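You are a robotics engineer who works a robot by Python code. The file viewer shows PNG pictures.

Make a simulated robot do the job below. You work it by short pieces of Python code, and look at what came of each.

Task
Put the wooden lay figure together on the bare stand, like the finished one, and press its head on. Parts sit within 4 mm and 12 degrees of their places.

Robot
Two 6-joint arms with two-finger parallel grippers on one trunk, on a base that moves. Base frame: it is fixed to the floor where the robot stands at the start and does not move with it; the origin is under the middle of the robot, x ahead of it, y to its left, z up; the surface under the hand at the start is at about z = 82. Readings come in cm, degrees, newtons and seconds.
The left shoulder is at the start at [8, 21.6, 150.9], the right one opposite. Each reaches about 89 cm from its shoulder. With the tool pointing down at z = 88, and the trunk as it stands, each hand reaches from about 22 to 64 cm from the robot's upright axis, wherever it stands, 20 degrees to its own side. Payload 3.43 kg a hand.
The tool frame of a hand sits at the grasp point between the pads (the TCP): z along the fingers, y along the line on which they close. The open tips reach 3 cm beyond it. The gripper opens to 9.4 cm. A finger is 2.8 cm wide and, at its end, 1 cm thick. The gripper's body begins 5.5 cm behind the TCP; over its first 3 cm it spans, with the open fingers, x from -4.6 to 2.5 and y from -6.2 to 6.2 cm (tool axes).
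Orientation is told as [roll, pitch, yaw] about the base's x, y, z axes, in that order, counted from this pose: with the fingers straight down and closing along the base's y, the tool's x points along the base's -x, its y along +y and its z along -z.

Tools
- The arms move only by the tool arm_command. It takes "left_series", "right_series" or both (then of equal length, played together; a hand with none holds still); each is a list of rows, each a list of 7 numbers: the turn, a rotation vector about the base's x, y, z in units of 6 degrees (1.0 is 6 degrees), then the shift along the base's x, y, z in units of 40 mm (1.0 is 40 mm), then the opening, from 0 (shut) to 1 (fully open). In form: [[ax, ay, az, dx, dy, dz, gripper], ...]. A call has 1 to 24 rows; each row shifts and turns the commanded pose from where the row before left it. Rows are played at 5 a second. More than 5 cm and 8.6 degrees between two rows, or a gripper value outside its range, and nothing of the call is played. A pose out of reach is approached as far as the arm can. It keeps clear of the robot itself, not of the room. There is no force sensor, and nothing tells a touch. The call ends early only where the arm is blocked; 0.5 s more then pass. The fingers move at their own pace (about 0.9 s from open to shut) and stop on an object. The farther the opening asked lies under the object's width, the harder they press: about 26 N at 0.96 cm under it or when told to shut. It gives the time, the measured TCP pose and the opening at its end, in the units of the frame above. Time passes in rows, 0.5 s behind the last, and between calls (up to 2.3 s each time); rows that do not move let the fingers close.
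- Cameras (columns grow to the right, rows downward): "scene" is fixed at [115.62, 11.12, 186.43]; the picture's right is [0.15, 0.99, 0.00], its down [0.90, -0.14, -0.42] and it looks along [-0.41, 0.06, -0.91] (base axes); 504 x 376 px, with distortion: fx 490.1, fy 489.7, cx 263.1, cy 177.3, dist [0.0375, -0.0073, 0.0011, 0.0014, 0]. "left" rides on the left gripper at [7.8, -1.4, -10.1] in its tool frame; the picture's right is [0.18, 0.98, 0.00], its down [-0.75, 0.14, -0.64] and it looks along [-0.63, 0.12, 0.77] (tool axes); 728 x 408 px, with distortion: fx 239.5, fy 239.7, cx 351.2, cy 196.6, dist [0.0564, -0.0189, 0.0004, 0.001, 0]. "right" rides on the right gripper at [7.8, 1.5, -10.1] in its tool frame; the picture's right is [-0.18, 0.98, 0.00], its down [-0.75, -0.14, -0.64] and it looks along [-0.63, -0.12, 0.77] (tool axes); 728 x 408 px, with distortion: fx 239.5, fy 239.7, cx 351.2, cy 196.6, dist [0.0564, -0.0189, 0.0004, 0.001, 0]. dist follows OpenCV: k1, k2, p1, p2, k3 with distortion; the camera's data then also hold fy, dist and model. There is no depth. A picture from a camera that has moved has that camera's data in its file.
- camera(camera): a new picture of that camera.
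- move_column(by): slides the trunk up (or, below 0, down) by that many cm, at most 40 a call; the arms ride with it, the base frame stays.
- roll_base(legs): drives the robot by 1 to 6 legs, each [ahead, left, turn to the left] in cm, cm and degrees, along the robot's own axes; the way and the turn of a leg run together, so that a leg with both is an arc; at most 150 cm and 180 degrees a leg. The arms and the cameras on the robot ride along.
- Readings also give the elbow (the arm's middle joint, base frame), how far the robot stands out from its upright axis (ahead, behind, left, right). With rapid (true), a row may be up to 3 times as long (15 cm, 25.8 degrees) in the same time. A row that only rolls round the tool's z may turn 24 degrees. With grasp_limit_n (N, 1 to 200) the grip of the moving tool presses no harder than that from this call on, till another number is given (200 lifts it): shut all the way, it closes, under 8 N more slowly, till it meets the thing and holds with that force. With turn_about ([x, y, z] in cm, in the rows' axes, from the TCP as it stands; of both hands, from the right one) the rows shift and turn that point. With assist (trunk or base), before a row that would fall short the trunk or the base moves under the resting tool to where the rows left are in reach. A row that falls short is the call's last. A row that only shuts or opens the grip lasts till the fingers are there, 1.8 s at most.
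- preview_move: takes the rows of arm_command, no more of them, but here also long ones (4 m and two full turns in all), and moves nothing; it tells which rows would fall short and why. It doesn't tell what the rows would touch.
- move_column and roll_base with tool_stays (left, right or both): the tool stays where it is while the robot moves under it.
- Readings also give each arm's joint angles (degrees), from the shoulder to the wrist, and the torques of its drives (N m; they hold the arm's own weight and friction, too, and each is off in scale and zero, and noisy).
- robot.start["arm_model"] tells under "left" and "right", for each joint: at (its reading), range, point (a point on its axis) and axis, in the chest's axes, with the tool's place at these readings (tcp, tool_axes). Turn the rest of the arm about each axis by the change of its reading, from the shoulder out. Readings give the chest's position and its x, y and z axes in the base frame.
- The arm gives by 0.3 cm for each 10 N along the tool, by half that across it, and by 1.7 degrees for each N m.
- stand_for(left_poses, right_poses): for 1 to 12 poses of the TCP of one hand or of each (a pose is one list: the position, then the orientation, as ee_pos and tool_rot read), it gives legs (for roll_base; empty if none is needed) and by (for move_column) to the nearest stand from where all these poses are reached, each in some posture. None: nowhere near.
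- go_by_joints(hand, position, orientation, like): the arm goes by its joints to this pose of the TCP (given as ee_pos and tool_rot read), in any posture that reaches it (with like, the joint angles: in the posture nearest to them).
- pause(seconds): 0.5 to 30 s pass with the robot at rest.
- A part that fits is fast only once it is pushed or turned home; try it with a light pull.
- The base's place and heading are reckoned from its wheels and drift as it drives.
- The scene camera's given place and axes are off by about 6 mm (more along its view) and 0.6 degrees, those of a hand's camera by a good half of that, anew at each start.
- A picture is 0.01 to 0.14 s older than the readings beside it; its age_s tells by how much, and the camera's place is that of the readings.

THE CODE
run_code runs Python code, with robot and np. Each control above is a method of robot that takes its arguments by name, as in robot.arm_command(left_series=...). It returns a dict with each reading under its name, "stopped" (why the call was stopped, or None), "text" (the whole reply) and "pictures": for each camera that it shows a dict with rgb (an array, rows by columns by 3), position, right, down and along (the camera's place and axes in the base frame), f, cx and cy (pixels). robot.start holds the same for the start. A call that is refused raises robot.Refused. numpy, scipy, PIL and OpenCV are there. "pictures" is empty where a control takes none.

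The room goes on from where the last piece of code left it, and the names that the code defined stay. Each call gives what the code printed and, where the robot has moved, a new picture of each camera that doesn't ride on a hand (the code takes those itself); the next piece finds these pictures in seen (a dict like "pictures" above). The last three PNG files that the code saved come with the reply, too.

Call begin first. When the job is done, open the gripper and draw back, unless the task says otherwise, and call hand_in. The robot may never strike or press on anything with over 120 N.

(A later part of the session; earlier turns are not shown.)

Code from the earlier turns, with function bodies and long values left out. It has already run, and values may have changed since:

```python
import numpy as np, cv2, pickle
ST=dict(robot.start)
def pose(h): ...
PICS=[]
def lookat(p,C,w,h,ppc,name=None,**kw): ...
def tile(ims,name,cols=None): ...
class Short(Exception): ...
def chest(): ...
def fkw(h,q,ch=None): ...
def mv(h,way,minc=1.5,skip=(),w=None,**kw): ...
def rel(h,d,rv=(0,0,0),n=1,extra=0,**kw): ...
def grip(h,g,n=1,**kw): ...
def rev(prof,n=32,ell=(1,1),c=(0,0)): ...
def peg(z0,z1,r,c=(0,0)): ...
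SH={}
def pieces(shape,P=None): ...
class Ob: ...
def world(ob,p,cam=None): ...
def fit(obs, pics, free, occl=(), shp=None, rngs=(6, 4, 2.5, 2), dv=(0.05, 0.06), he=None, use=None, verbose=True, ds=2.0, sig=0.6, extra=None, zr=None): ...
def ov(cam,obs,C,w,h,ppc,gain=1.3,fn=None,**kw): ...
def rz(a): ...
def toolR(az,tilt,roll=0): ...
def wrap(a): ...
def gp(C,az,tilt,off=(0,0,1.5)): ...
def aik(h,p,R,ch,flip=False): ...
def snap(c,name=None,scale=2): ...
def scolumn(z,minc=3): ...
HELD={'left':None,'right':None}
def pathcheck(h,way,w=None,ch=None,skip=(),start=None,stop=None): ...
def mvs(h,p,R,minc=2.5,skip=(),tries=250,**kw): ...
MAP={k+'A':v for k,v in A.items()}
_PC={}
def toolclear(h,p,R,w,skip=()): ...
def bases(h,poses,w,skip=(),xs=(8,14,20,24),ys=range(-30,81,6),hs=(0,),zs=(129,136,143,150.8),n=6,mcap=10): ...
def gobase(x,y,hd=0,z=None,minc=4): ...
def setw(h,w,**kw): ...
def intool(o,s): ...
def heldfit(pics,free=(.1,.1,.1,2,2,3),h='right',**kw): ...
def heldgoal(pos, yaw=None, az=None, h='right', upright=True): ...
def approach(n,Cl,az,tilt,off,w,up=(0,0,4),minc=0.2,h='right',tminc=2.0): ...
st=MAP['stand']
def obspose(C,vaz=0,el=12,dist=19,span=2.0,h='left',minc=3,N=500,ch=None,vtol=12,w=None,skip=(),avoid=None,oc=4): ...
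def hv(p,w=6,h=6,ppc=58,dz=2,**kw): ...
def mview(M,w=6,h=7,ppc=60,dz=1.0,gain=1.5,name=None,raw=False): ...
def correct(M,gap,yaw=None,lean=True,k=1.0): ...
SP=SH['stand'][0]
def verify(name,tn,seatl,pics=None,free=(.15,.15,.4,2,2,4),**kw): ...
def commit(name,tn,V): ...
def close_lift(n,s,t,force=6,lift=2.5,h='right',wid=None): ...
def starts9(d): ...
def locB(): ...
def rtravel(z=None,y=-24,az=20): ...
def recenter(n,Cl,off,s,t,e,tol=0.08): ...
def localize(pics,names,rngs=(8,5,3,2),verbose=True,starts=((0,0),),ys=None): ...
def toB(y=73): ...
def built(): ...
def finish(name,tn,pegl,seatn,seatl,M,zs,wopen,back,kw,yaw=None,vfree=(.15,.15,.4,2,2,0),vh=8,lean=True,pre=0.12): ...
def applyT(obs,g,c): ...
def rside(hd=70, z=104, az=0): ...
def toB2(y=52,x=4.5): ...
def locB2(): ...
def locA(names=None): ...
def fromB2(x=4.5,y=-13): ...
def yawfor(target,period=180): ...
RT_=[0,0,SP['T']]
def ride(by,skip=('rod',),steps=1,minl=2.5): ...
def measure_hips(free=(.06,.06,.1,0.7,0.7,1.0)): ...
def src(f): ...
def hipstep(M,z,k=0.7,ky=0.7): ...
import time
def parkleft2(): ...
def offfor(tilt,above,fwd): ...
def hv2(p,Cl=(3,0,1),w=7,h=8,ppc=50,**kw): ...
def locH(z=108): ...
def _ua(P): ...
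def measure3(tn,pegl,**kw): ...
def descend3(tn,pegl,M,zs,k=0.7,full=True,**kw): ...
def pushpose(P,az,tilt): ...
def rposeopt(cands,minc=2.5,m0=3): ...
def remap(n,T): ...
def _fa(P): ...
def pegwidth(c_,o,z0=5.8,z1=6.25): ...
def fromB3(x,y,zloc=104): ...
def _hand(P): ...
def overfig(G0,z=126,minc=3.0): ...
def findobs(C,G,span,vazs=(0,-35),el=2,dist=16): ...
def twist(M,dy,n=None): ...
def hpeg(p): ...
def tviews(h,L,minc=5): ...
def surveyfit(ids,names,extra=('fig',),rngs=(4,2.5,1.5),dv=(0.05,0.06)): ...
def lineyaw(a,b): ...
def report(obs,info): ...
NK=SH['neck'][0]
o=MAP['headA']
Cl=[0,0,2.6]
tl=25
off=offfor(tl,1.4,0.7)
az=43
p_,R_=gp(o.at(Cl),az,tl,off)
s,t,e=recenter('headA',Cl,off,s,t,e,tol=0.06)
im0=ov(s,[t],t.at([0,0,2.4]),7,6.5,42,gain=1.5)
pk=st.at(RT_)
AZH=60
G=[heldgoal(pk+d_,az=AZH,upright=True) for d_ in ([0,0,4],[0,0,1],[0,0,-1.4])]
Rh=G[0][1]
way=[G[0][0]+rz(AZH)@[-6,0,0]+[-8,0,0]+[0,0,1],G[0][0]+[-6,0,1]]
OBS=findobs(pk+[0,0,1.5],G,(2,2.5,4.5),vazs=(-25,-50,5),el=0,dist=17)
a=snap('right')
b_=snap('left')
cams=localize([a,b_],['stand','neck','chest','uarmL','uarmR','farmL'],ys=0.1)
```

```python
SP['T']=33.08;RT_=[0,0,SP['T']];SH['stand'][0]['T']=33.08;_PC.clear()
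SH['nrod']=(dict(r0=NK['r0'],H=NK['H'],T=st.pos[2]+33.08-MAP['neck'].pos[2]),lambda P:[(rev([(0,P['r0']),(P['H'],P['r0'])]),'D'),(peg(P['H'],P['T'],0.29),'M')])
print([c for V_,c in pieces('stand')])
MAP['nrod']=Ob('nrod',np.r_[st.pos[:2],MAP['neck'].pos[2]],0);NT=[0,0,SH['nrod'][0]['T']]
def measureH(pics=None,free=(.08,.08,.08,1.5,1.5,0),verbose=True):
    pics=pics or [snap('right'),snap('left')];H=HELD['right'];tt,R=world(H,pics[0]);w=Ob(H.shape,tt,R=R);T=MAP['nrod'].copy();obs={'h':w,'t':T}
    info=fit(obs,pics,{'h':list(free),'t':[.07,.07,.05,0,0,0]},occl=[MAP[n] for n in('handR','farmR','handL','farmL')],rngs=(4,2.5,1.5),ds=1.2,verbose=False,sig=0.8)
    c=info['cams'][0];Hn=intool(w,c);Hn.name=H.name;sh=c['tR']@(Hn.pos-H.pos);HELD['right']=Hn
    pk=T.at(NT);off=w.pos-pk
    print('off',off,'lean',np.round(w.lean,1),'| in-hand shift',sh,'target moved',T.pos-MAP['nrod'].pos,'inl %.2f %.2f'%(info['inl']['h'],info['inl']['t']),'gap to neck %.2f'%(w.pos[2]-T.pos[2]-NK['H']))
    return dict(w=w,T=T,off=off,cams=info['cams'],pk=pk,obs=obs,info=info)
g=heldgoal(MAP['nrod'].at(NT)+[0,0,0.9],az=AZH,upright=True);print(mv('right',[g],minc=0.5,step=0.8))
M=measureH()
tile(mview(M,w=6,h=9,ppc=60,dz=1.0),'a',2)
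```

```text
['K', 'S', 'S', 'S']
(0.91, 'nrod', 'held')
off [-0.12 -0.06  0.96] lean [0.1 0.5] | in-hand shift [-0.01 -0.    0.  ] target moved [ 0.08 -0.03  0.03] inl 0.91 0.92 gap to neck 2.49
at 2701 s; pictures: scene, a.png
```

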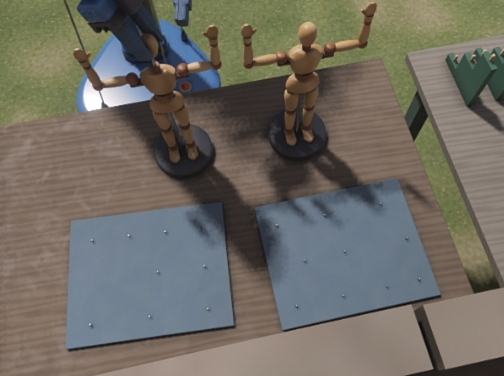

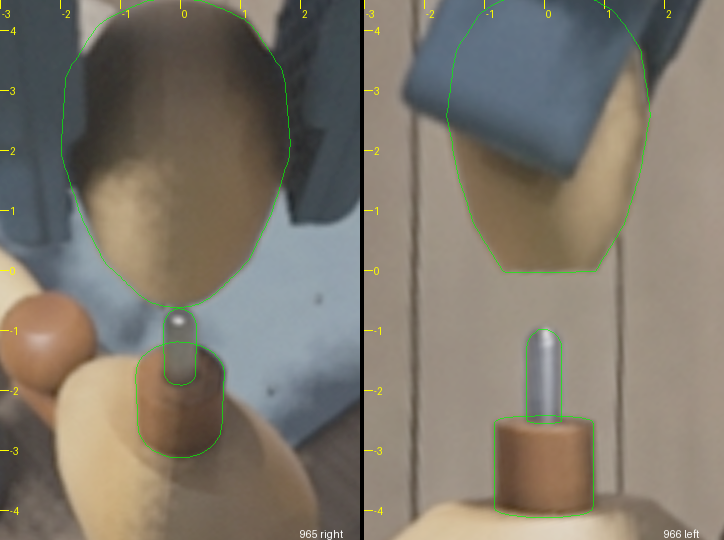

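```python
MAP['nrod'].pos=M['T'].pos.copy()
correct(M,0.25,lean=False);M=measureH()
for k in range(3):
    if np.linalg.norm(M['off'][:2])>0.06: correct(M,0.2,lean=False,k=0.8);M=measureH()
tq0=np.array(ST['right_joint torques']);log=[]
if np.linalg.norm(M['off'][:2])<0.1:
    for z in (-0.1,-0.4,-0.7,-1.0):
        l0=M['w'].lean;d=np.r_[-M['off'][:2]*0.7,z-M['off'][2]];rel('right',d,n=int(abs(d[2])/0.15)+1,extra=2);M=measureH()
        print('   torques',np.array(ST['right_joint torques'])-tq0,ST['right_gripper_width'])
        if M['off'][2]-z>0.15 or np.linalg.norm(M['w'].lean-l0)>2: print('resistance at',z);break
tile(mview(M,w=6,h=9,ppc=60,dz=0.5),'a',2)
```

```text
off [0.11 0.08 0.17] lean [0.3 0.7] | in-hand shift [-0.01 -0.01  0.  ] target moved [ 0.05 -0.08 -0.02] inl 0.91 0.91 gap to neck 1.69
off [-0.01 -0.02  0.22] lean [0.7 0.8] | in-hand shift [ 0.01  0.02 -0.03] target moved [ 0.07 -0.07 -0.01] inl 0.89 0.91 gap to neck 1.74
off [-0.05  0.04 -0.15] lean [0.3 0.7] | in-hand shift [-0.03 -0.05  0.06] target moved [ 0.03 -0.06 -0.05] inl 0.89 0.91 gap to neck 1.38
   torques [-0.06 -0.56  0.03  0.25  0.02 -0.07  0.01] 3.19
off [-0.01  0.03 -0.37] lean [0.7 1. ] | in-hand shift [ 0.04  0.05 -0.07] target moved [ 0.02 -0.07 -0.01] inl 0.90 0.93 gap to neck 1.15
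   torques [-0.1  -0.93 -0.03  0.43 -0.01 -0.03  0.04] 3.19
off [-0.02 -0.03 -0.68] lean [0.6 1.1] | in-hand shift [-0.01 -0.03  0.02] target moved [ 0.03 -0.06 -0.03] inl 0.90 0.90 gap to neck 0.84
   torques [ 0.03 -0.45 -0.02  0.43 -0.01 -0.04  0.04] 3.19
off [-0.03 -0.04 -1.09] lean [0.4 1.3] | in-hand shift [ 0.01 -0.   -0.  ] target moved [ 0.07 -0.07 -0.01] inl 0.90 0.93 gap to neck 0.44
   torques [ 0.01 -0.04  0.02  0.31  0.   -0.08  0.02] 3.19
at 2707 s; pictures: scene, a.png
```

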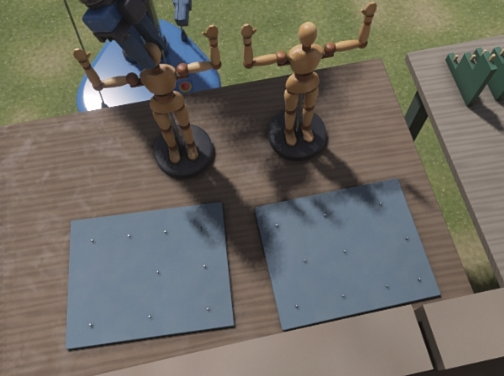

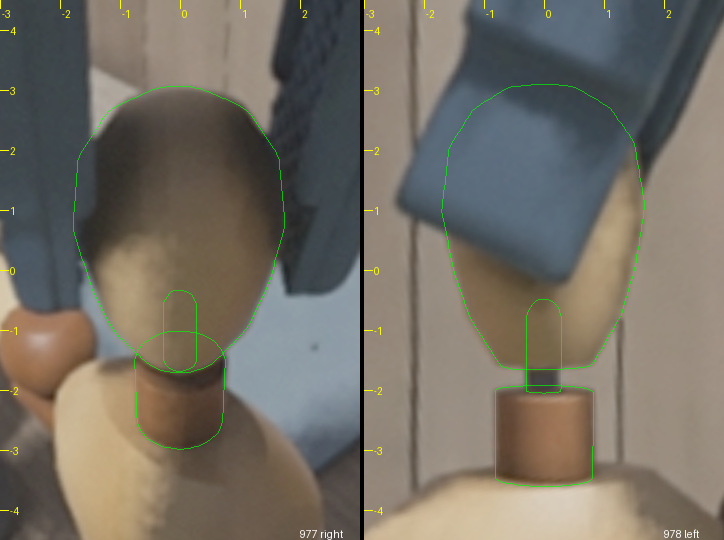

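```python
p00=pose('right')[0]
for k in range(3):
    rel('right',np.r_[-M['off'][:2]*0.3,-0.15],n=1,extra=2);M=measureH()
    print('   tcp',pose('right')[0]-p00,'torques',np.array(ST['right_joint torques'])-tq0,ST['right_gripper_width'])
tile(mview(M,w=6,h=9,ppc=60,dz=0.5)+[lookat(M['cams'][1],M['T'].at([0,0,NK['H']]),3,3,120,gain=1.5)],'a',3)
```

```text
off [ 0.04 -0.   -1.36] lean [-0.2  1.2] | in-hand shift [-0.02 -0.03  0.04] target moved [ 0.03 -0.05 -0.01] inl 0.84 0.89 gap to neck 0.16
   tcp [ 0.07  0.04 -0.36] torques [-0.03 -0.93  0.09  0.57 -0.01 -0.11  0.04] 3.19
off [ 0.03 -0.06 -1.38] lean [-0.1  1.2] | in-hand shift [ 0.01  0.02 -0.02] target moved [ 0.03 -0.07  0.01] inl 0.88 0.89 gap to neck 0.14
   tcp [-0.02 -0.02 -0.3 ] torques [ 0.3  -0.78  0.01  0.12 -0.13 -0.09  0.01] 3.19
off [-0.01 -0.04 -1.57] lean [-0.   1.1] | in-hand shift [-0.    0.    0.01] target moved [ 0.01 -0.07 -0.  ] inl 0.83 0.89 gap to neck -0.04
   tcp [-0.15  0.   -0.58] torques [ 0.01 -0.44  0.03  0.17 -0.01 -0.11  0.01] 3.19
at 2709 s; pictures: scene, a.png
```

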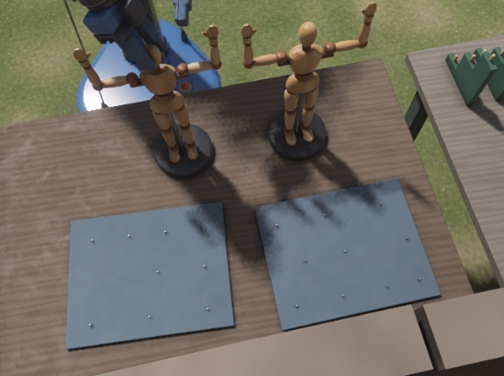

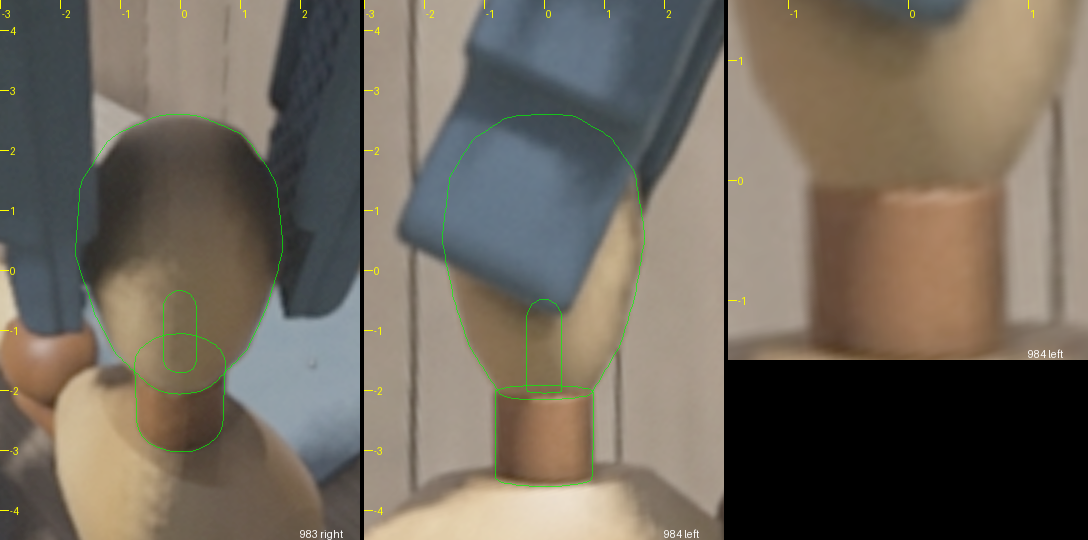

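```python
def vforce(tq0,q=None):
    # vertical force on the tool from the change of the joint torques (least squares over the big joints)
    q=np.array(ST['right_joint angles'] if q is None else q,float);ch=chest();p0=fkw('right',q,ch)[0];J=[]
    for j in range(7):
        d=np.zeros(7);d[j]=0.5;J.append((fkw('right',q+d,ch)[0]-p0)/np.radians(0.5)/100)
    J=np.array(J);dt=np.array(ST['right_joint torques'])-tq0;k=[1,3]
    return -float(J[k,2]@dt[k]/(J[k,2]@J[k,2])),np.round(J[k,2],2)
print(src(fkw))
tq1=np.array(ST['right_joint torques']);p00=pose('right')[0];cmd=0
for k in range(4):
    rel('right',[0,0,-0.12],n=1,extra=2);cmd-=0.12;M=measureH()
    print('   cmd %.2f'%cmd,'tcp',pose('right')[0]-p00,'torques',np.array(ST['right_joint torques'])-tq1,'F',vforce(tq1),ST['right_gripper_width'])
    if np.linalg.norm(M['w'].lean)>4 or abs(vforce(tq1)[0])>20: break
tile(mview(M,w=6,h=9,ppc=60,dz=0.5)+[lookat(M['cams'][1],M['T'].at([0,0,NK['H']]),3,3,120,gain=1.5)],'a',3)
```

```text
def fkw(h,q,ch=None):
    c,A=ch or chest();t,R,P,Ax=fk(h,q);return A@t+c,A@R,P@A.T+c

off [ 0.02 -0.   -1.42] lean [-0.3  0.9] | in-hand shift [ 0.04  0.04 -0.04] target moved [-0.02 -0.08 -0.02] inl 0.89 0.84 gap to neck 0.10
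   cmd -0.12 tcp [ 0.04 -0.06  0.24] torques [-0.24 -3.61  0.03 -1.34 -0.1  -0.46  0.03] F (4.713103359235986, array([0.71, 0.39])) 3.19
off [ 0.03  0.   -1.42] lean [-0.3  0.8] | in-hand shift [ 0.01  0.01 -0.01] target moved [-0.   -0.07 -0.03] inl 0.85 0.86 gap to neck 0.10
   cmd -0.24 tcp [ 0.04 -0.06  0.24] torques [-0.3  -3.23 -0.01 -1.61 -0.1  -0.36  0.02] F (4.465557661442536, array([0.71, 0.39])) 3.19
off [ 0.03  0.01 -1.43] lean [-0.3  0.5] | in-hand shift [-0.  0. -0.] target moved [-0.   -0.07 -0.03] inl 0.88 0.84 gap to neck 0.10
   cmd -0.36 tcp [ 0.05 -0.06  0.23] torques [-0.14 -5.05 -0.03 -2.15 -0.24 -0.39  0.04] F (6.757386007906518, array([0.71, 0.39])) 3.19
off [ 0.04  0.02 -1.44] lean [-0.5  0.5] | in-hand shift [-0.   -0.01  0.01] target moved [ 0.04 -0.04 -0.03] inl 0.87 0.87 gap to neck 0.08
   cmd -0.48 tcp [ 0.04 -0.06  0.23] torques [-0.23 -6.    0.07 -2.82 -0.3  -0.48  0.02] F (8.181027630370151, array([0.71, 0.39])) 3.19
at 2712 s; pictures: scene, a.png
```

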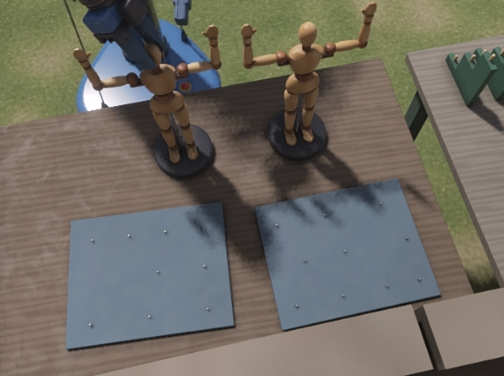

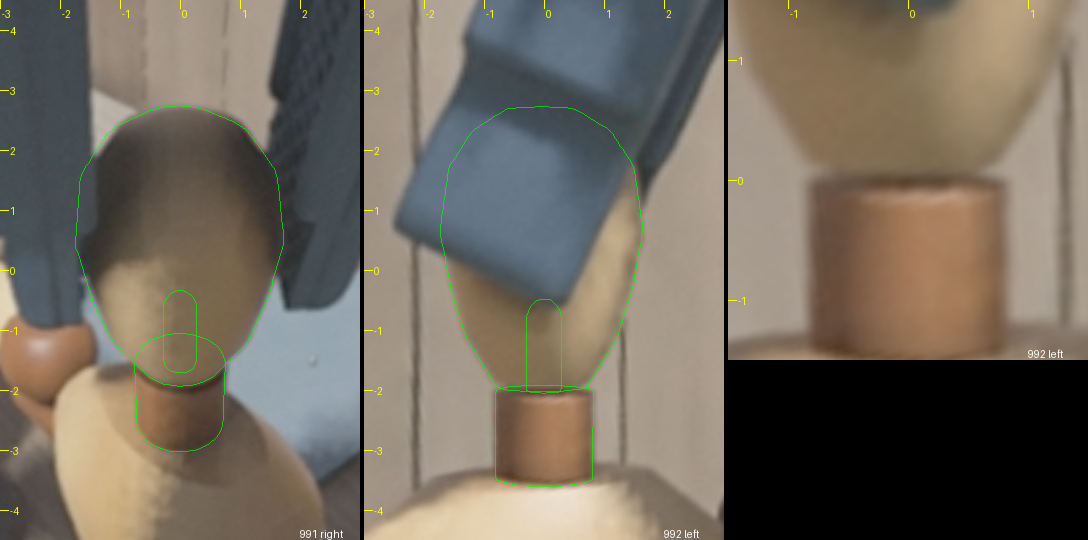

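```python
setw('right',2.1);rel('right',[0,0,0],n=2)
for k in range(8):
    rel('right',[0,0,-0.13],n=1,extra=2);cmd-=0.13;M=measureH();F=vforce(tq1)[0]
    print('   cmd %.2f'%cmd,'tcp',pose('right')[0]-p00,'torques',np.array(ST['right_joint torques'])-tq1,'F %.1f'%F,ST['right_gripper_width'])
    gap=M['w'].pos[2]-M['T'].pos[2]-NK['H']
    if np.linalg.norm(M['w'].lean)>4 or F>28 or gap<0.0: break
tile(mview(M,w=6,h=9,ppc=60,dz=0.5)+[lookat(M['cams'][1],M['T'].at([0,0,NK['H']]),3,3,120,gain=1.5)],'a',3)
```

```text
off [ 0.03  0.01 -1.43] lean [-0.3  0.3] | in-hand shift [ 0.01 -0.    0.  ] target moved [ 0.01 -0.02 -0.03] inl 0.88 0.89 gap to neck 0.09
   cmd -0.61 tcp [ 0.05 -0.07  0.21] torques [-0.52 -8.1   0.02 -3.89 -0.45 -0.63  0.  ] F 11.1 3.16
off [ 0.04  0.02 -1.44] lean [-0.6  0.1] | in-hand shift [-0.   -0.01  0.01] target moved [ 0.04 -0.04 -0.03] inl 0.84 0.86 gap to neck 0.08
   cmd -0.74 tcp [ 0.04 -0.08  0.21] torques [-0.03 -9.08 -0.04 -4.97 -0.54 -0.99  0.  ] F 12.8 3.16
off [ 0.04  0.01 -1.44] lean [-0.5  0.3] | in-hand shift [-0.01 -0.01  0.01] target moved [ 0.04 -0.04 -0.02] inl 0.91 0.88 gap to neck 0.09
   cmd -0.87 tcp [ 0.04 -0.08  0.21] torques [  0.   -10.58   0.04  -5.03  -0.74  -1.16   0.04] F 14.4 3.16
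off [ 0.04  0.02 -1.44] lean [-0.4  0.4] | in-hand shift [ 0.01  0.01 -0.02] target moved [ 0.05 -0.05 -0.02] inl 0.87 0.88 gap to neck 0.08
   cmd -1.00 tcp [ 0.04 -0.08  0.21] torques [ -0.48 -11.18  -0.04  -5.46  -0.53  -1.01   0.  ] F 15.3 3.16
off [ 0.04  0.01 -1.43] lean [-0.2  0.5] | in-hand shift [-0.  0. -0.] target moved [ 0.04 -0.06 -0.05] inl 0.92 0.87 gap to neck 0.09
   cmd -1.13 tcp [ 0.04 -0.08  0.2 ] torques [ -0.86 -12.01  -0.06  -6.03  -0.63  -1.14  -0.01] F 16.6 3.16
off [ 0.04  0.01 -1.43] lean [-0.2  0.5] | in-hand shift [-0.  0.  0.] target moved [ 0.03 -0.05 -0.03] inl 0.91 0.87 gap to neck 0.09
   cmd -1.26 tcp [ 0.04 -0.08  0.2 ] torques [ -0.89 -13.09   0.01  -6.53  -0.7   -1.19   0.  ] F 18.0 3.16
off [ 0.03  0.   -1.42] lean [0.1 0.5] | in-hand shift [0.   0.01 0.04] target moved [ 0.06 -0.06 -0.06] inl 0.91 0.89 gap to neck 0.10
   cmd -1.39 tcp [ 0.12 -0.09  0.1 ] torques [ -0.84 -14.32   0.03  -7.4   -0.71  -1.37  -0.01] F 19.9 3.16
off [ 0.05  0.03 -1.46] lean [-0.6 -0.1] | in-hand shift [-0.02 -0.04  0.17] target moved [ 0.06 -0.01 -0.03] inl 0.85 0.87 gap to neck 0.06
   cmd -1.52 tcp [0.09 0.08 0.01] torques [ -0.88 -14.32  -0.02  -7.81  -0.75  -1.21   0.  ] F 20.1 3.16
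at 2719 s; pictures: scene, a.png
```

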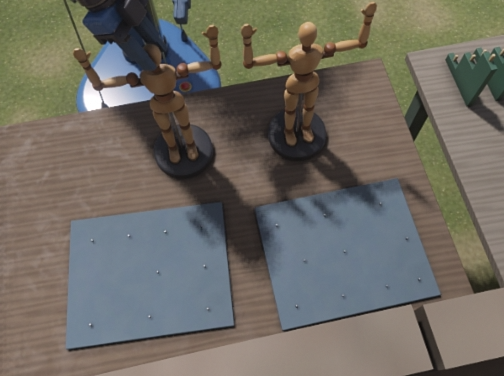

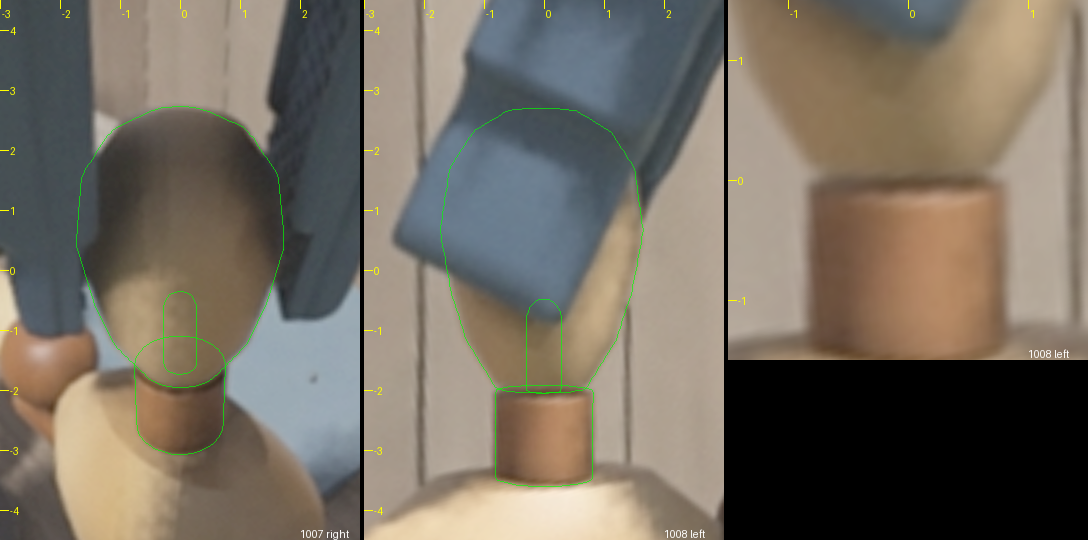

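```python
for dz in (0.5,0.5,0.3,0.15):
    rel('right',[0,0,dz],n=int(dz/0.15)+1,extra=2);cmd+=dz
    print('   cmd %.2f'%cmd,'tcp',pose('right')[0]-p00,'F %.1f'%vforce(tq1)[0])
M=measureH()
for k in range(4):
    rel('right',[0,0,0.1],n=1,extra=2);cmd+=0.1;M=measureH();F=vforce(tq1)[0]
    print('   cmd %.2f'%cmd,'tcp',pose('right')[0]-p00,'F %.1f'%F,'head z %.2f neck z %.2f'%(M['w'].pos[2],M['T'].pos[2]))
    if F<-2.5 or M['w'].pos[2]-M['T'].pos[2]-NK['H']>0.25: break
tile(mview(M,w=6,h=9,ppc=60,dz=0.5)+[lookat(M['cams'][1],M['T'].at([0,0,NK['H']]),3,3,120,gain=1.5)],'a',3)
```

```text
cmd -1.02 tcp [0.1  0.09 0.01] F 12.8
   cmd -0.52 tcp [0.1  0.09 0.01] F 6.5
   cmd -0.22 tcp [0.11 0.1  0.01] F 2.6
   cmd -0.07 tcp [0.11 0.1  0.01] F -0.0
off [ 0.03  0.01 -1.44] lean [-0.1  0.6] | in-hand shift [0.03 0.03 0.01] target moved [ 0.03  0.01 -0.02] inl 0.86 0.87 gap to neck 0.08
off [ 0.04  0.02 -1.44] lean [-0.2  0.3] | in-hand shift [0. 0. 0.] target moved [ 0.04  0.02 -0.02] inl 0.86 0.87 gap to neck 0.08
   cmd 0.03 tcp [0.12 0.1  0.01] F -2.4 head z 115.85 neck z 114.33
off [ 0.04  0.01 -1.44] lean [-0.3  0.3] | in-hand shift [ 0. -0.  0.] target moved [ 0.03  0.01 -0.02] inl 0.87 0.87 gap to neck 0.08
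   cmd 0.13 tcp [0.12 0.1  0.01] F -5.1 head z 115.86 neck z 114.33
at 2725 s; pictures: scene, a.png
```

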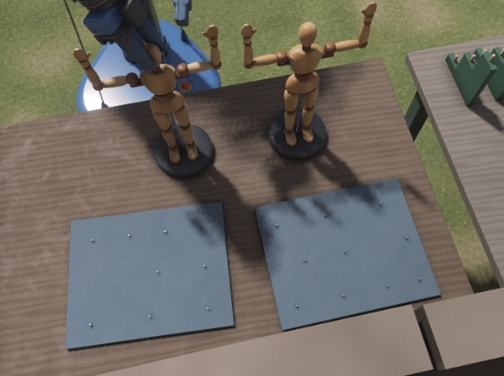

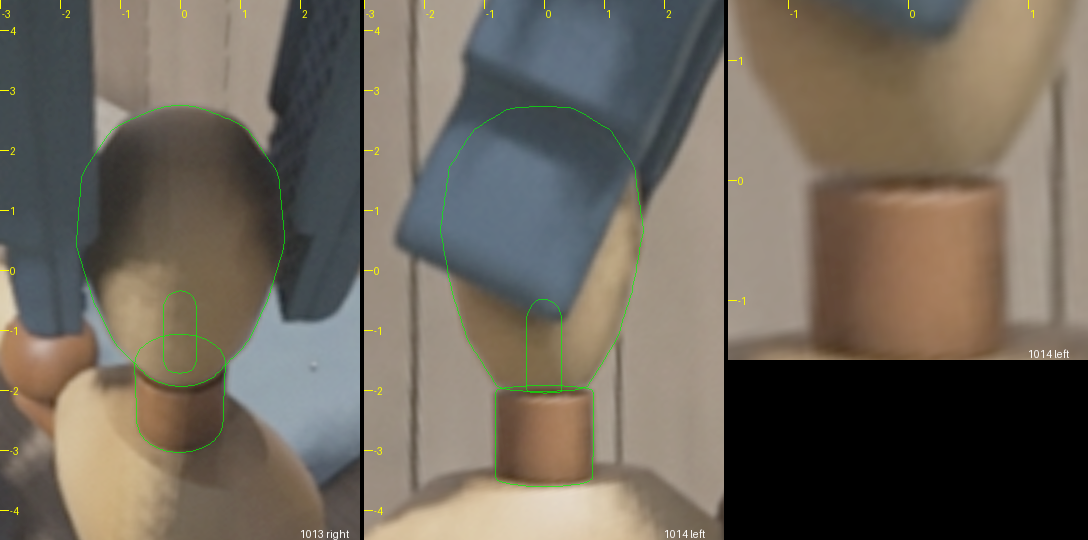

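```python
rel('right',[0,0,-0.19],n=2,extra=2);print('F %.1f'%vforce(tq1)[0])
setw('right',5.0);rel('right',[0,0,0],n=2)
MAP['head']=Ob('head',np.r_[st.pos[:2],M['w'].pos[2]],0);HELD['right']=None;MAP.pop('nrod')
p0,R0=pose('right');print(pathcheck('right',[(p0+[-0.3,-0.5,2.5],R0),(p0+[-1.5,-1,6],R0)])[0])
rel('right',[-0.3,-0.5,2.5],n=4);rel('right',[-1.2,-0.5,3.5],n=4,extra=1)
V=verify('head','neck',[0,0,NK['H']],free=(.1,.1,.2,2,2,0))
tile([ov(c_,V['obs'].values(),V['pk']+[0,0,1.5],7,9,50,gain=1.4) for c_ in V['cams']]+[lookat(V['cams'][1],V['pk']+[0,0,1.5],7,9,50,gain=1.4)],'a',3)
```

```text
F -3.6
[(0.95, 'head', 'finger'), (3.12, 'other', 'finger'), (3.4, 'rod', 'finger')]
seat error [0.01 0.04 0.1 ] lean [ 0.4 -0.4] yaw 0.0 inl 0.93 0.88 z 115.84
at 2730 s; pictures: scene, a.png
```

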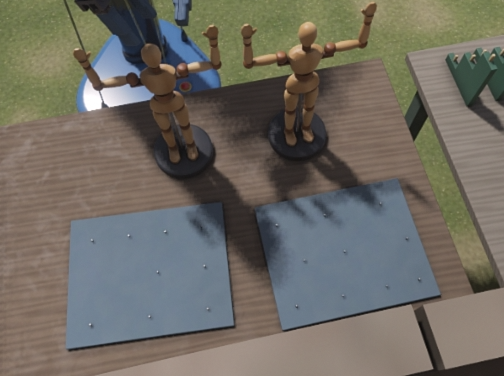

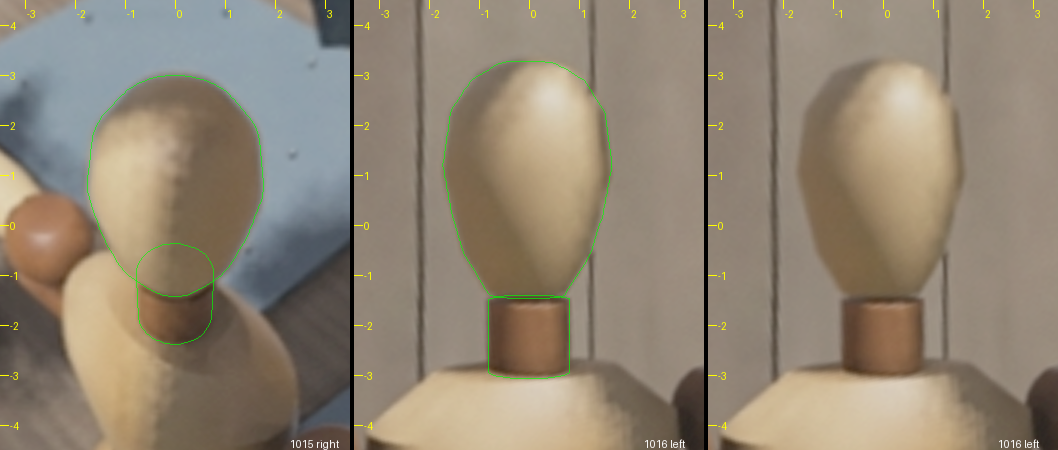

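```python
commit('head','neck',V)
print(mv('right',[(np.array([54.0,-3,127.0]),Rh)],minc=2.5,step=1.5))
print(rposeopt([([x_,-20,z_],toolR(a_,25)) for z_ in (120,117,114) for x_ in (52,54) for a_ in (45,30)],minc=3.5))
print(rtravel(z=112,y=-32))
print(parkleft2())
fs=MAP['fstand'];print(fs,MAP['fig'],st)
gobase(-8,0,0)
def lview(C,vaz,el,dist,span):
    try:
        pl,Rl,desc=obspose(C,vaz=vaz,el=el,dist=dist,span=span,vtol=6,minc=5);c=mvs('left',pl,Rl,minc=4);p=snap('left');print(p['id'],desc,c);return [p['id']]
    except Short as e: print('skip',C,vaz,str(e)[:80]);return []
idM=[];idG=[]
idM+=lview(st.at([0,0,31]),-5,5,27,(2,12,7))
idG+=lview(fs.at([0,0,31]),0,5,27,(2,12,7))
idG+=lview(fs.at([0,0,31]),25,5,27,(2,12,7))
idM+=lview(st.at([0,0,31]),-30,5,27,(2,12,7))
tile([lookat(PICS[k],o_.at([0,0,30]),28,20,18,gain=1.2) for ks,o_ in((idM,st),(idG,fs)) for k in ks],'a',2)
```

```text
(3.46, 'head', 'finger')
(4.15, 'other', 'finger')
(10.91, 'farmR', 'finger')
(3.94, 'handL', 'finger')
stand [59.95 27.55 84.22] yaw 3.2 lean [0. 0.] fig [59.95 27.55 83.99] yaw 3.2 lean [0. 0.] stand [60.26 -0.22 84.2 ] yaw 3.6 lean [0. 0.]
{'left': (41.1, 'table', 'upper'), 'right': (26.2, 'uarmR', 'finger')}
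base [-7.64, -0.41, 0.0] [-8.11, -0.01, 150.69]
1017 (-2, 5, 27.7, 5) (12.01, 'head', 'finger')
1018 (2, 6, 27.2, 11) (10.23, 'fig', 'finger')
1019 (21, 5, 27.2, 9) (9.75, 'handL', 'finger')
1020 (-32, 7, 27.2, 7) (6.1, 'handL', 'finger')
at 2762 s; pictures: scene, a.png
```

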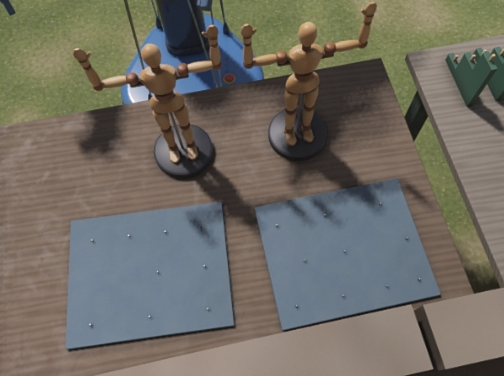

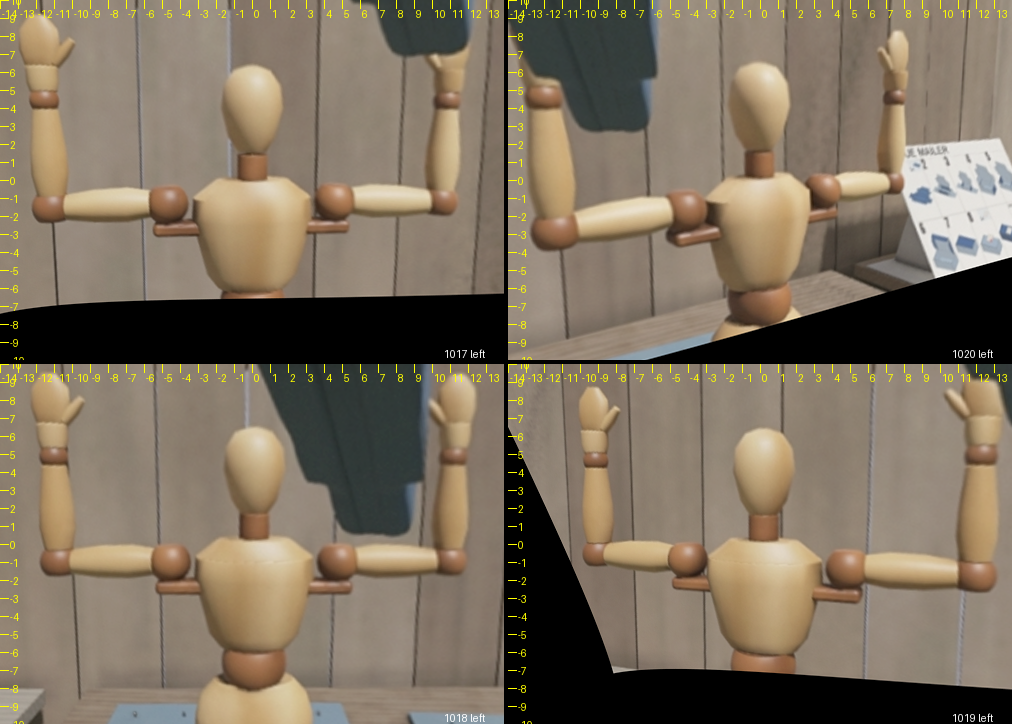

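```python
idM+=lview(st.at([0,0,33]),15,5,34,(2,13,7))
idM+=lview(st.at([0,0,12]),-10,15,30,(2,6,12))
idG+=lview(fs.at([0,0,12]),10,15,30,(2,6,12))
idG+=lview(fs.at([0,0,31]),-25,5,30,(2,12,7))
idM+=lview(st.at([0,0,10]),-40,20,28,(2,6,11))
idG+=lview(fs.at([0,0,10]),35,20,28,(2,6,11))
allids=idM+idG
cams=localize(allids,built()+['fig'],starts=starts9(0.6)[:5],ys=0.5)
names=built();print(names)
# same models on the finished figure
fs=MAP['fstand'];Rz=rz(fs.yaw-st.yaw)
obs={n:MAP[n].copy() for n in names};fr={}
for n in names:
    m=MAP[n];obs['G'+n]=Ob(m.shape,fs.pos+Rz@(m.pos-st.pos)+[0,0,0.007*(m.pos[2]-84.2) if n not in('stand','head') else 0],R=rz(m.yaw+fs.yaw-st.yaw))
for n,m in obs.items(): fr[n]=[.15,.15,.12,.8,.8,3 if m.shape in('foot','pelvis','chest','uarm','hand') else 0] if m.shape!='stand' else [.15,.15,.05,0,0,0]
t0=time.time();info=fit(obs,allids,fr,rngs=(3,2,1.5),ds=2.5,verbose=False,sig=0.8);print(time.time()-t0)
def centre(m): return m.at([3,0,1] if m.shape=='uarm' else [0,0,0.5*max(V_[:,2].max() for V_,c in pieces(m.shape))])
yM,yG=st.yaw,fs.yaw
for n in names:
    if n=='stand': continue
    a_=rz(-yM)@(centre(obs[n])-obs['stand'].pos);g_=rz(-yG)@(centre(obs['G'+n])-obs['Gstand'].pos)
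    print('%-7s'%n,'mine',np.round(a_,2),'finished',np.round(g_,2),'diff %.2f'%np.linalg.norm(a_-g_),np.round(a_-g_,2),'dyaw %.1f'%wrap(obs[n].yaw-yM-obs['G'+n].yaw+yG),'lean',np.round(obs[n].lean,1),np.round(obs['G'+n].lean,1),'inl %.2f %.2f'%(info['inl'][n],info['inl']['G'+n]))
print(obs['stand'],obs['Gstand'])
for pre in ('','G'):
    print(pre,[(k,round(lineyaw(obs[pre+k+'L'].at([0,0,z]),obs[pre+k+'R'].at([0,0,z])),2)) for k,z in(('foot',2),('shin',3),('knee',0.8),('thigh',4),('uarm',1),('farm',2),('hand',1))])
```

```text
1021 (17, 11, 34.3, 10) (6.74, 'handL', 'finger')
1022 (-11, 22, 31.0, 7) (9.65, 'chest', 'finger')
1023 (9, 22, 31.0, 8) (11.35, 'fig', 'finger')
1024 (-27, 7, 30.2, 25) (9.69, 'fig', 'finger')
1025 (-45, 19, 28.1, 13) (4.03, 'fig', 'finger')
1026 (35, 25, 29.1, 6) (6.35, 'fig', 'body')
drift [ 0.24 -0.06 -0.01] yaw -0.06 inl 0.80
['stand', 'footL', 'shinL', 'kneeL', 'thighL', 'footR', 'shinR', 'kneeR', 'thighR', 'pelvis', 'waist', 'chest', 'neck', 'uarmR', 'uarmL', 'farmL', 'handL', 'farmR', 'handR', 'head']
27.651127815246582
footL   mine [0.02 2.1  2.01] finished [-0.01  2.1   2.07] diff 0.06 [ 0.03 -0.01 -0.06] dyaw 0.5 lean [-0.4  0.1] [-0.2  0.1] inl 0.87 0.88
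shinL   mine [0.05 2.07 7.43] finished [-0.03  2.1   7.57] diff 0.16 [ 0.08 -0.03 -0.14] dyaw -0.0 lean [0.1 0.2] [ 0.2 -0.4] inl 0.89 0.85
kneeL   mine [ 0.09  2.06 10.09] finished [ 0.01  2.1  10.19] diff 0.14 [ 0.07 -0.05 -0.1 ] dyaw 0.0 lean [-0. -0.] [-0. -0.] inl 0.98 1.00
thighL  mine [ 0.03  2.08 15.23] finished [-0.03  2.08 15.35] diff 0.13 [ 0.06 -0.   -0.12] dyaw -0.0 lean [-0.2  0.2] [0.2 0. ] inl 0.87 0.83
footR   mine [-0.03 -2.09  1.99] finished [-0.01 -2.1   2.08] diff 0.09 [-0.03  0.01 -0.08] dyaw -0.2 lean [-0.3  0. ] [-0.   0.2] inl 0.84 0.86
shinR   mine [-0.04 -2.11  7.37] finished [ 0.   -2.1   7.47] diff 0.11 [-0.04 -0.01 -0.1 ] dyaw 0.0 lean [ 0.1 -0.1] [0.2 0.1] inl 0.96 0.94
kneeR   mine [ 0.02 -2.1  10.09] finished [-0.02 -2.11 10.22] diff 0.13 [ 0.04  0.01 -0.13] dyaw 0.0 lean [0.4 0.1] [ 0. -0.] inl 0.97 0.99
thighR  mine [-0.   -2.09 15.23] finished [-0.   -2.12 15.35] diff 0.12 [-0.    0.03 -0.12] dyaw -0.0 lean [-0.   0.2] [0.2 0.1] inl 0.89 0.86
pelvis  mine [ 0.02 -0.05 20.17] finished [-0.03 -0.01 20.34] diff 0.18 [ 0.05 -0.04 -0.17] dyaw 0.6 lean [0.3 0.1] [0.6 0.4] inl 0.93 0.85
waist   mine [ 0.03 -0.06 22.9 ] finished [-0.02 -0.02 23.05] diff 0.16 [ 0.04 -0.04 -0.15] dyaw 0.0 lean [0.3 0.1] [0.1 0.3] inl 0.88 0.86
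chest   mine [ 0.02 -0.05 26.95] finished [-0.07 -0.04 27.14] diff 0.21 [ 0.09 -0.01 -0.19] dyaw 1.4 lean [-0.5 -0.1] [-0.9  0.3] inl 0.83 0.84
neck    mine [ 0.02 -0.03 30.78] finished [-0.04 -0.03 30.98] diff 0.21 [ 0.06 -0.   -0.2 ] dyaw 0.0 lean [ 0.  -0.1] [-0.1  0. ] inl 0.95 0.90
uarmR   mine [ 0.05 -7.73 28.71] finished [-0.   -7.74 28.95] diff 0.25 [ 0.06  0.01 -0.25] dyaw 0.2 lean [ 0.9 -0.8] [0.  0.4] inl 0.87 0.90
uarmL   mine [-0.03  7.68 28.73] finished [-0.05  7.68 28.96] diff 0.23 [ 0.02 -0.   -0.23] dyaw 0.0 lean [0.6 1.1] [ 0.  -0.4] inl 0.87 0.88
farmL   mine [ 0.02 10.95 32.6 ] finished [-0.02 10.87 32.95] diff 0.36 [ 0.04  0.08 -0.34] dyaw 0.0 lean [0.1 1.5] [-0.  -0.1] inl 0.93 0.82
handL   mine [ 0.03 11.07 36.81] finished [ 0.08 10.93 37.16] diff 0.39 [-0.05  0.15 -0.35] dyaw -1.7 lean [0.4 0.9] [-0.1 -0.2] inl 0.81 0.79
farmR   mine [  0.05 -11.05  32.6 ] finished [ -0.01 -10.93  32.93] diff 0.36 [ 0.07 -0.12 -0.33] dyaw -0.0 lean [ 0.2 -1.5] [-0.   0.1] inl 0.94 0.94
handR   mine [  0.08 -11.17  36.77] finished [ -0.03 -10.92  37.13] diff 0.46 [ 0.11 -0.26 -0.36] dyaw -0.7 lean [ 0.9 -1.6] [ 0.5 -0. ] inl 0.80 0.84
head    mine [ 0.02 -0.   33.91] finished [-0.02 -0.04 33.95] diff 0.06 [ 0.04  0.04 -0.03] dyaw 0.0 lean [ 0.4 -0.4] [ 0.1 -0.2] inl 0.90 0.93
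stand [60.48 -0.29 84.24] yaw 3.5 lean [0. 0.] stand [60.2  27.46 84.2 ] yaw 3.1 lean [0. 0.]
 [('foot', np.float64(2.83)), ('shin', np.float64(2.4)), ('knee', np.float64(2.53)), ('thigh', np.float64(3.02)), ('uarm', np.float64(3.86)), ('farm', np.float64(3.58)), ('hand', np.float64(3.62))]
G [('foot', np.float64(3.18)), ('shin', np.float64(3.55)), ('knee', np.float64(2.65)), ('thigh', np.float64(3.5)), ('uarm', np.float64(3.33)), ('farm', np.float64(3.12)), ('hand', np.float64(2.79))]
at 2777 s; pictures: scene
```

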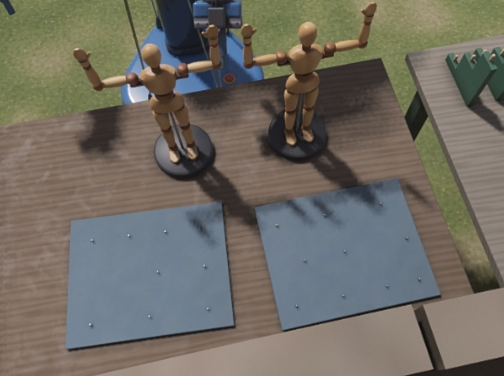

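```python
OBSALL=obs
for n in names:
    if n!='stand': MAP[n]=Ob(obs[n].shape,obs[n].pos.copy(),R=obs[n].R.copy())
id3=[]
for o_ in (st,fs):
    for y_,vaz in ((-5.5,0),(5.5,0),(-8,-25),(8,25)):
        id3+=lview(o_.at([0,y_,33]),vaz,2,21,(1.5,6.8,6))
up_=['chest','neck','head','uarmR','uarmL','farmR','farmL','handR','handL']
ob2={p+n:OBSALL[p+n].copy() for n in up_ for p in('','G')}
fr={n:[.1,.1,.1,.6,.6,2 if m.shape in('chest','uarm','hand') else 0] for n,m in ob2.items()}
info2=fit(ob2,id3+[1017,1018,1019,1020,1021,1024],fr,rngs=(3,2,1.5),ds=1.5,verbose=False,sig=0.8)
def cmp(ob2,info2,yM=3.2,yG=3.15):
    for n in up_:
        r_=[]
        for f in (lambda m:m.pos,centre):
            a_=rz(-yM)@(f(ob2[n])-centre(ob2['head']));g_=rz(-yG)@(f(ob2['G'+n])-centre(ob2['Ghead']));r_.append((a_,g_))
        print('%-6s'%n,'origin mine',np.round(r_[0][0],2),'fin',np.round(r_[0][1],2),'d',np.round(r_[0][0]-r_[0][1],2),'%.2f'%np.linalg.norm(r_[0][0]-r_[0][1]),'| centre d',np.round(r_[1][0]-r_[1][1],2),'%.2f'%np.linalg.norm(r_[1][0]-r_[1][1]),'lean',np.round(ob2[n].lean,1),np.round(ob2['G'+n].lean,1))
    print([round(lineyaw(ob2[p+k+'L'].at([0,0,2]),ob2[p+k+'R'].at([0,0,2])),2) for p in('','G') for k in('farm','hand')])
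cmp(ob2,info2)
tile([ov(c_,ob2.values(),(st if i<len(id3)//2 else fs).at([0,0,33]),28,15,18,gain=1.2) for i,c_ in enumerate(info2['cams'][:len(id3)])],'a',2)
```

```text
1027 (0, 2, 21.7, 11) (5.35, 'chest', 'finger')
1028 (0, 2, 21.7, 3) (8.06, 'head', 'finger')
1029 (-29, 2, 21.2, 19) (7.23, 'head', 'body')
1030 (27, 1, 21.7, 14) (6.49, 'head', 'finger')
1031 (0, 2, 21.7, 13) (6.2, 'handL', 'finger')
1032 (0, 2, 21.7, 22) (8.07, 'fig', 'finger')
1033 (-29, 2, 21.2, 18) (7.38, 'fig', 'body')
1034 (27, 1, 21.7, 10) (6.57, 'fig', 'finger')
chest  origin mine [  0.08  -0.01 -10.03] fin [ 0.06  0.   -9.89] d [ 0.03 -0.01 -0.14] 0.14 | centre d [ 0.03 -0.03 -0.14] 0.15 lean [-1.5 -0.4] [-1.5  0.1]
neck   origin mine [ 0.01 -0.04 -3.84] fin [-0.05  0.   -3.67] d [ 0.06 -0.04 -0.17] 0.18 | centre d [ 0.06 -0.04 -0.17] 0.19 lean [ 0.2 -0. ] [-0.3  0.1]
head   origin mine [-0.04  0.01 -2.29] fin [-0.01  0.   -2.29] d [-0.03  0.01  0.  ] 0.03 | centre d [0. 0. 0.] 0.00 lean [ 1.  -0.1] [0.3 0. ]
uarmR  origin mine [ 0.04 -4.71 -6.15] fin [-0.   -4.7  -6.01] d [ 0.04 -0.01 -0.15] 0.15 | centre d [ 0.08 -0.04 -0.22] 0.23 lean [ 0.9 -0.9] [0.1 0.5]
uarmL  origin mine [-0.05  4.66 -6.12] fin [-0.03  4.71 -5.99] d [-0.02 -0.05 -0.12] 0.13 | centre d [-0.03 -0.03 -0.2 ] 0.20 lean [0.4 1.1] [ 0.  -0.4]
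farmR  origin mine [  0.08 -10.97  -4.57] fin [ -0.02 -10.89  -4.27] d [ 0.09 -0.08 -0.3 ] 0.32 | centre d [ 0.1  -0.16 -0.3 ] 0.36 lean [ 0.1 -1.4] [-0.   0.1]
farmL  origin mine [-0.06 10.86 -4.56] fin [-0.   10.89 -4.26] d [-0.05 -0.03 -0.3 ] 0.31 | centre d [-0.03  0.05 -0.3 ] 0.31 lean [0.1 1.4] [-0.2 -0.1]
handR  origin mine [  0.09 -11.11   0.89] fin [ -0.06 -10.86   1.22] d [ 0.15 -0.25 -0.34] 0.44 | centre d [ 0.14 -0.3  -0.34] 0.47 lean [ 0.7 -1.6] [ 0.8 -0.1]
handL  origin mine [-0.07 11.03  0.94] fin [ 0.02 10.92  1.25] d [-0.09  0.12 -0.31] 0.35 | centre d [-0.06  0.16 -0.31] 0.36 lean [0.8 0.9] [ 0.1 -0.4]
[np.float64(3.54), np.float64(3.58), np.float64(3.14), np.float64(3.0)]
at 2800 s; pictures: scene, a.png
```

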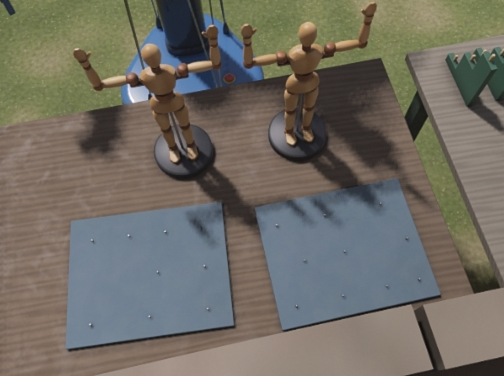

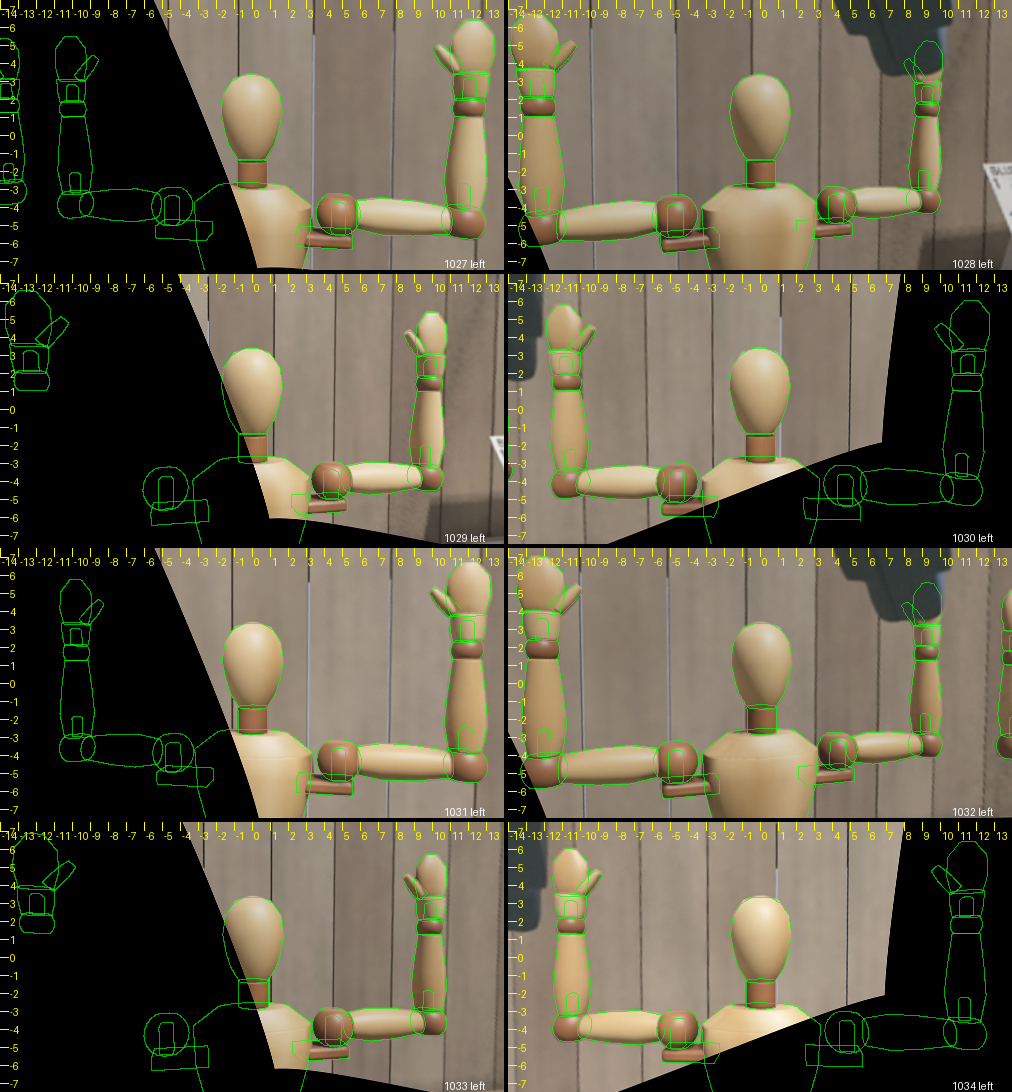

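```python
for n in up_: MAP[n]=Ob(ob2[n].shape,ob2[n].pos.copy(),R=ob2[n].R.copy())
def underpose(u,x,az,tilt,dz=0):
    P=u.at([x,0,0.04])+[0,0,dz];R_=toolR(az,tilt);return P-R_@np.array([-1.4,0,2.1]),R_
for nm in('uarmR','uarmL'):
    u=MAP[nm]
    for tl in (90,84,78):
        g=underpose(u,2.8,3.5,tl,-0.5);g2=(g[0]+[-6,0,0],g[1]);g3=underpose(u,2.8,3.5,tl,0.3)
        print(nm,tl,np.round(g[0],1),toolclear('right',*g,0)[:3])
        print('    ',bases('right',[g,g2,g3],0,xs=(-28,-22,-16,-10),ys=range(-24,24,6),zs=(138,144,150.8),n=3,mcap=20))
```

```text
uarmR 90 [ 58.8  -7.9 110.1] [(0.53, 'uarmR', 'finger'), (1.07, 'chest', 'finger'), (2.62, 'farmR', 'finger')]
     [(32.2, 22, (17.52, 'chest', 'fore'), (-16, -18, 0, 144)), (32.2, 22, (17.52, 'chest', 'fore'), (-16, -18, 0, 138)), (32.2, 21, (17.52, 'chest', 'fore'), (-16, -24, 0, 138))]
uarmR 84 [ 58.7  -7.9 110.3] [(0.52, 'uarmR', 'finger'), (1.07, 'chest', 'finger'), (2.53, 'farmR', 'finger')]
     [(32.2, 26, (17.39, 'chest', 'fore'), (-16, -18, 0, 138)), (32.2, 26, (17.39, 'chest', 'fore'), (-16, -24, 0, 138)), (32.2, 23, (17.39, 'chest', 'fore'), (-16, -12, 0, 138))]
uarmR 78 [ 58.6  -7.9 110.6] [(0.48, 'uarmR', 'finger'), (1.07, 'chest', 'finger'), (2.44, 'farmR', 'finger')]
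     [(32.2, 30, (17.03, 'chest', 'fore'), (-16, -24, 0, 138)), (32.2, 29, (17.03, 'chest', 'fore'), (-16, -18, 0, 138)), (32.2, 25, (17.03, 'chest', 'fore'), (-16, -12, 0, 138))]
uarmL 90 [ 57.9   7.  110.1] [(0.53, 'uarmL', 'finger'), (1.06, 'chest', 'finger'), (2.58, 'farmL', 'finger')]
     [(32.2, 25, (17.56, 'chest', 'fore'), (-16, -6, 0, 138)), (32.2, 21, (17.56, 'chest', 'fore'), (-16, 0, 0, 138)), (32.1, 20, (17.56, 'chest', 'fore'), (-10, -12, 0, 144))]
uarmL 84 [ 57.7   7.  110.4] [(0.52, 'uarmL', 'finger'), (1.06, 'chest', 'finger'), (2.56, 'farmL', 'finger')]
     [(32.2, 28, (17.43, 'chest', 'fore'), (-16, -6, 0, 138)), (32.2, 25, (17.43, 'chest', 'fore'), (-16, -6, 0, 144)), (32.2, 23, (17.43, 'chest', 'fore'), (-16, 0, 0, 138))]
uarmL 78 [ 57.6   7.  110.6] [(0.48, 'uarmL', 'finger'), (1.06, 'chest', 'finger'), (2.45, 'farmL', 'finger')]
     [(32.2, 29, (17.07, 'chest', 'fore'), (-16, -6, 0, 138)), (32.2, 28, (17.07, 'chest', 'fore'), (-16, -6, 0, 144)), (32.2, 25, (17.07, 'chest', 'fore'), (-16, 0, 0, 138))]
at 2800 s; pictures: none, as the robot has not moved
```

```python
print(parkleft2());gobase(-14,-14,0,143)
grip('right',0,grasp_limit_n=10)
TLP=85;azp=MAP['uarmR'].yaw+90
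g=underpose(MAP['uarmR'],2.8,azp,TLP,-0.6)
print(mvs('right',g[0]+[-12,-6,0],toolR(azp+10,70),minc=5));a0=snap('right')
print(mvs('right',g[0]+[-8,0,0],g[1],minc=4));a=snap('right')
cams=localize([a0,a],built(),starts=starts9(0.6),ys=0.3)
g=underpose(MAP['uarmR'],2.8,azp,TLP,-0.6);G=[g,(g[0]+[-8,0,0],g[1]),(g[0]+[0,0,1],g[1])]
OBS=findobs(st.at([0,-5.5,33]),G,(1.5,6.5,5.5),vazs=(-20,),el=6,dist=21)
print(mvs('left',*OBS[0],minc=3));b_=snap('left')
cams=localize([a,b_],built(),ys=0.1)
tile([ov(c_,[MAP[n] for n in up_],st.at([0,-5,31]),18,18,28,gain=1.3) for c_ in cams],'a',2)
```

```text
(7.76, 'fig', 'finger')
{'left': (42.43, 'table', 'upper'), 'right': (26.48, 'uarmR', 'finger')}
base [-14.93, -13.68, -0.3] [-14.75, -14.1, 150.83]
(10.64, 'uarmR', 'finger')
(6.24, 'uarmR', 'finger')
drift [ 0.07 -0.05 -0.02] yaw -0.03 inl 0.82
-20 [ 53.31   4.97 120.07] [11. 55.] (-19, 6, 21.1, 33)
(4.72, 'handL', 'finger')
drift [ 0.01  0.   -0.02] yaw 0.09 inl 0.81
at 2829 s; pictures: scene, a.png
```

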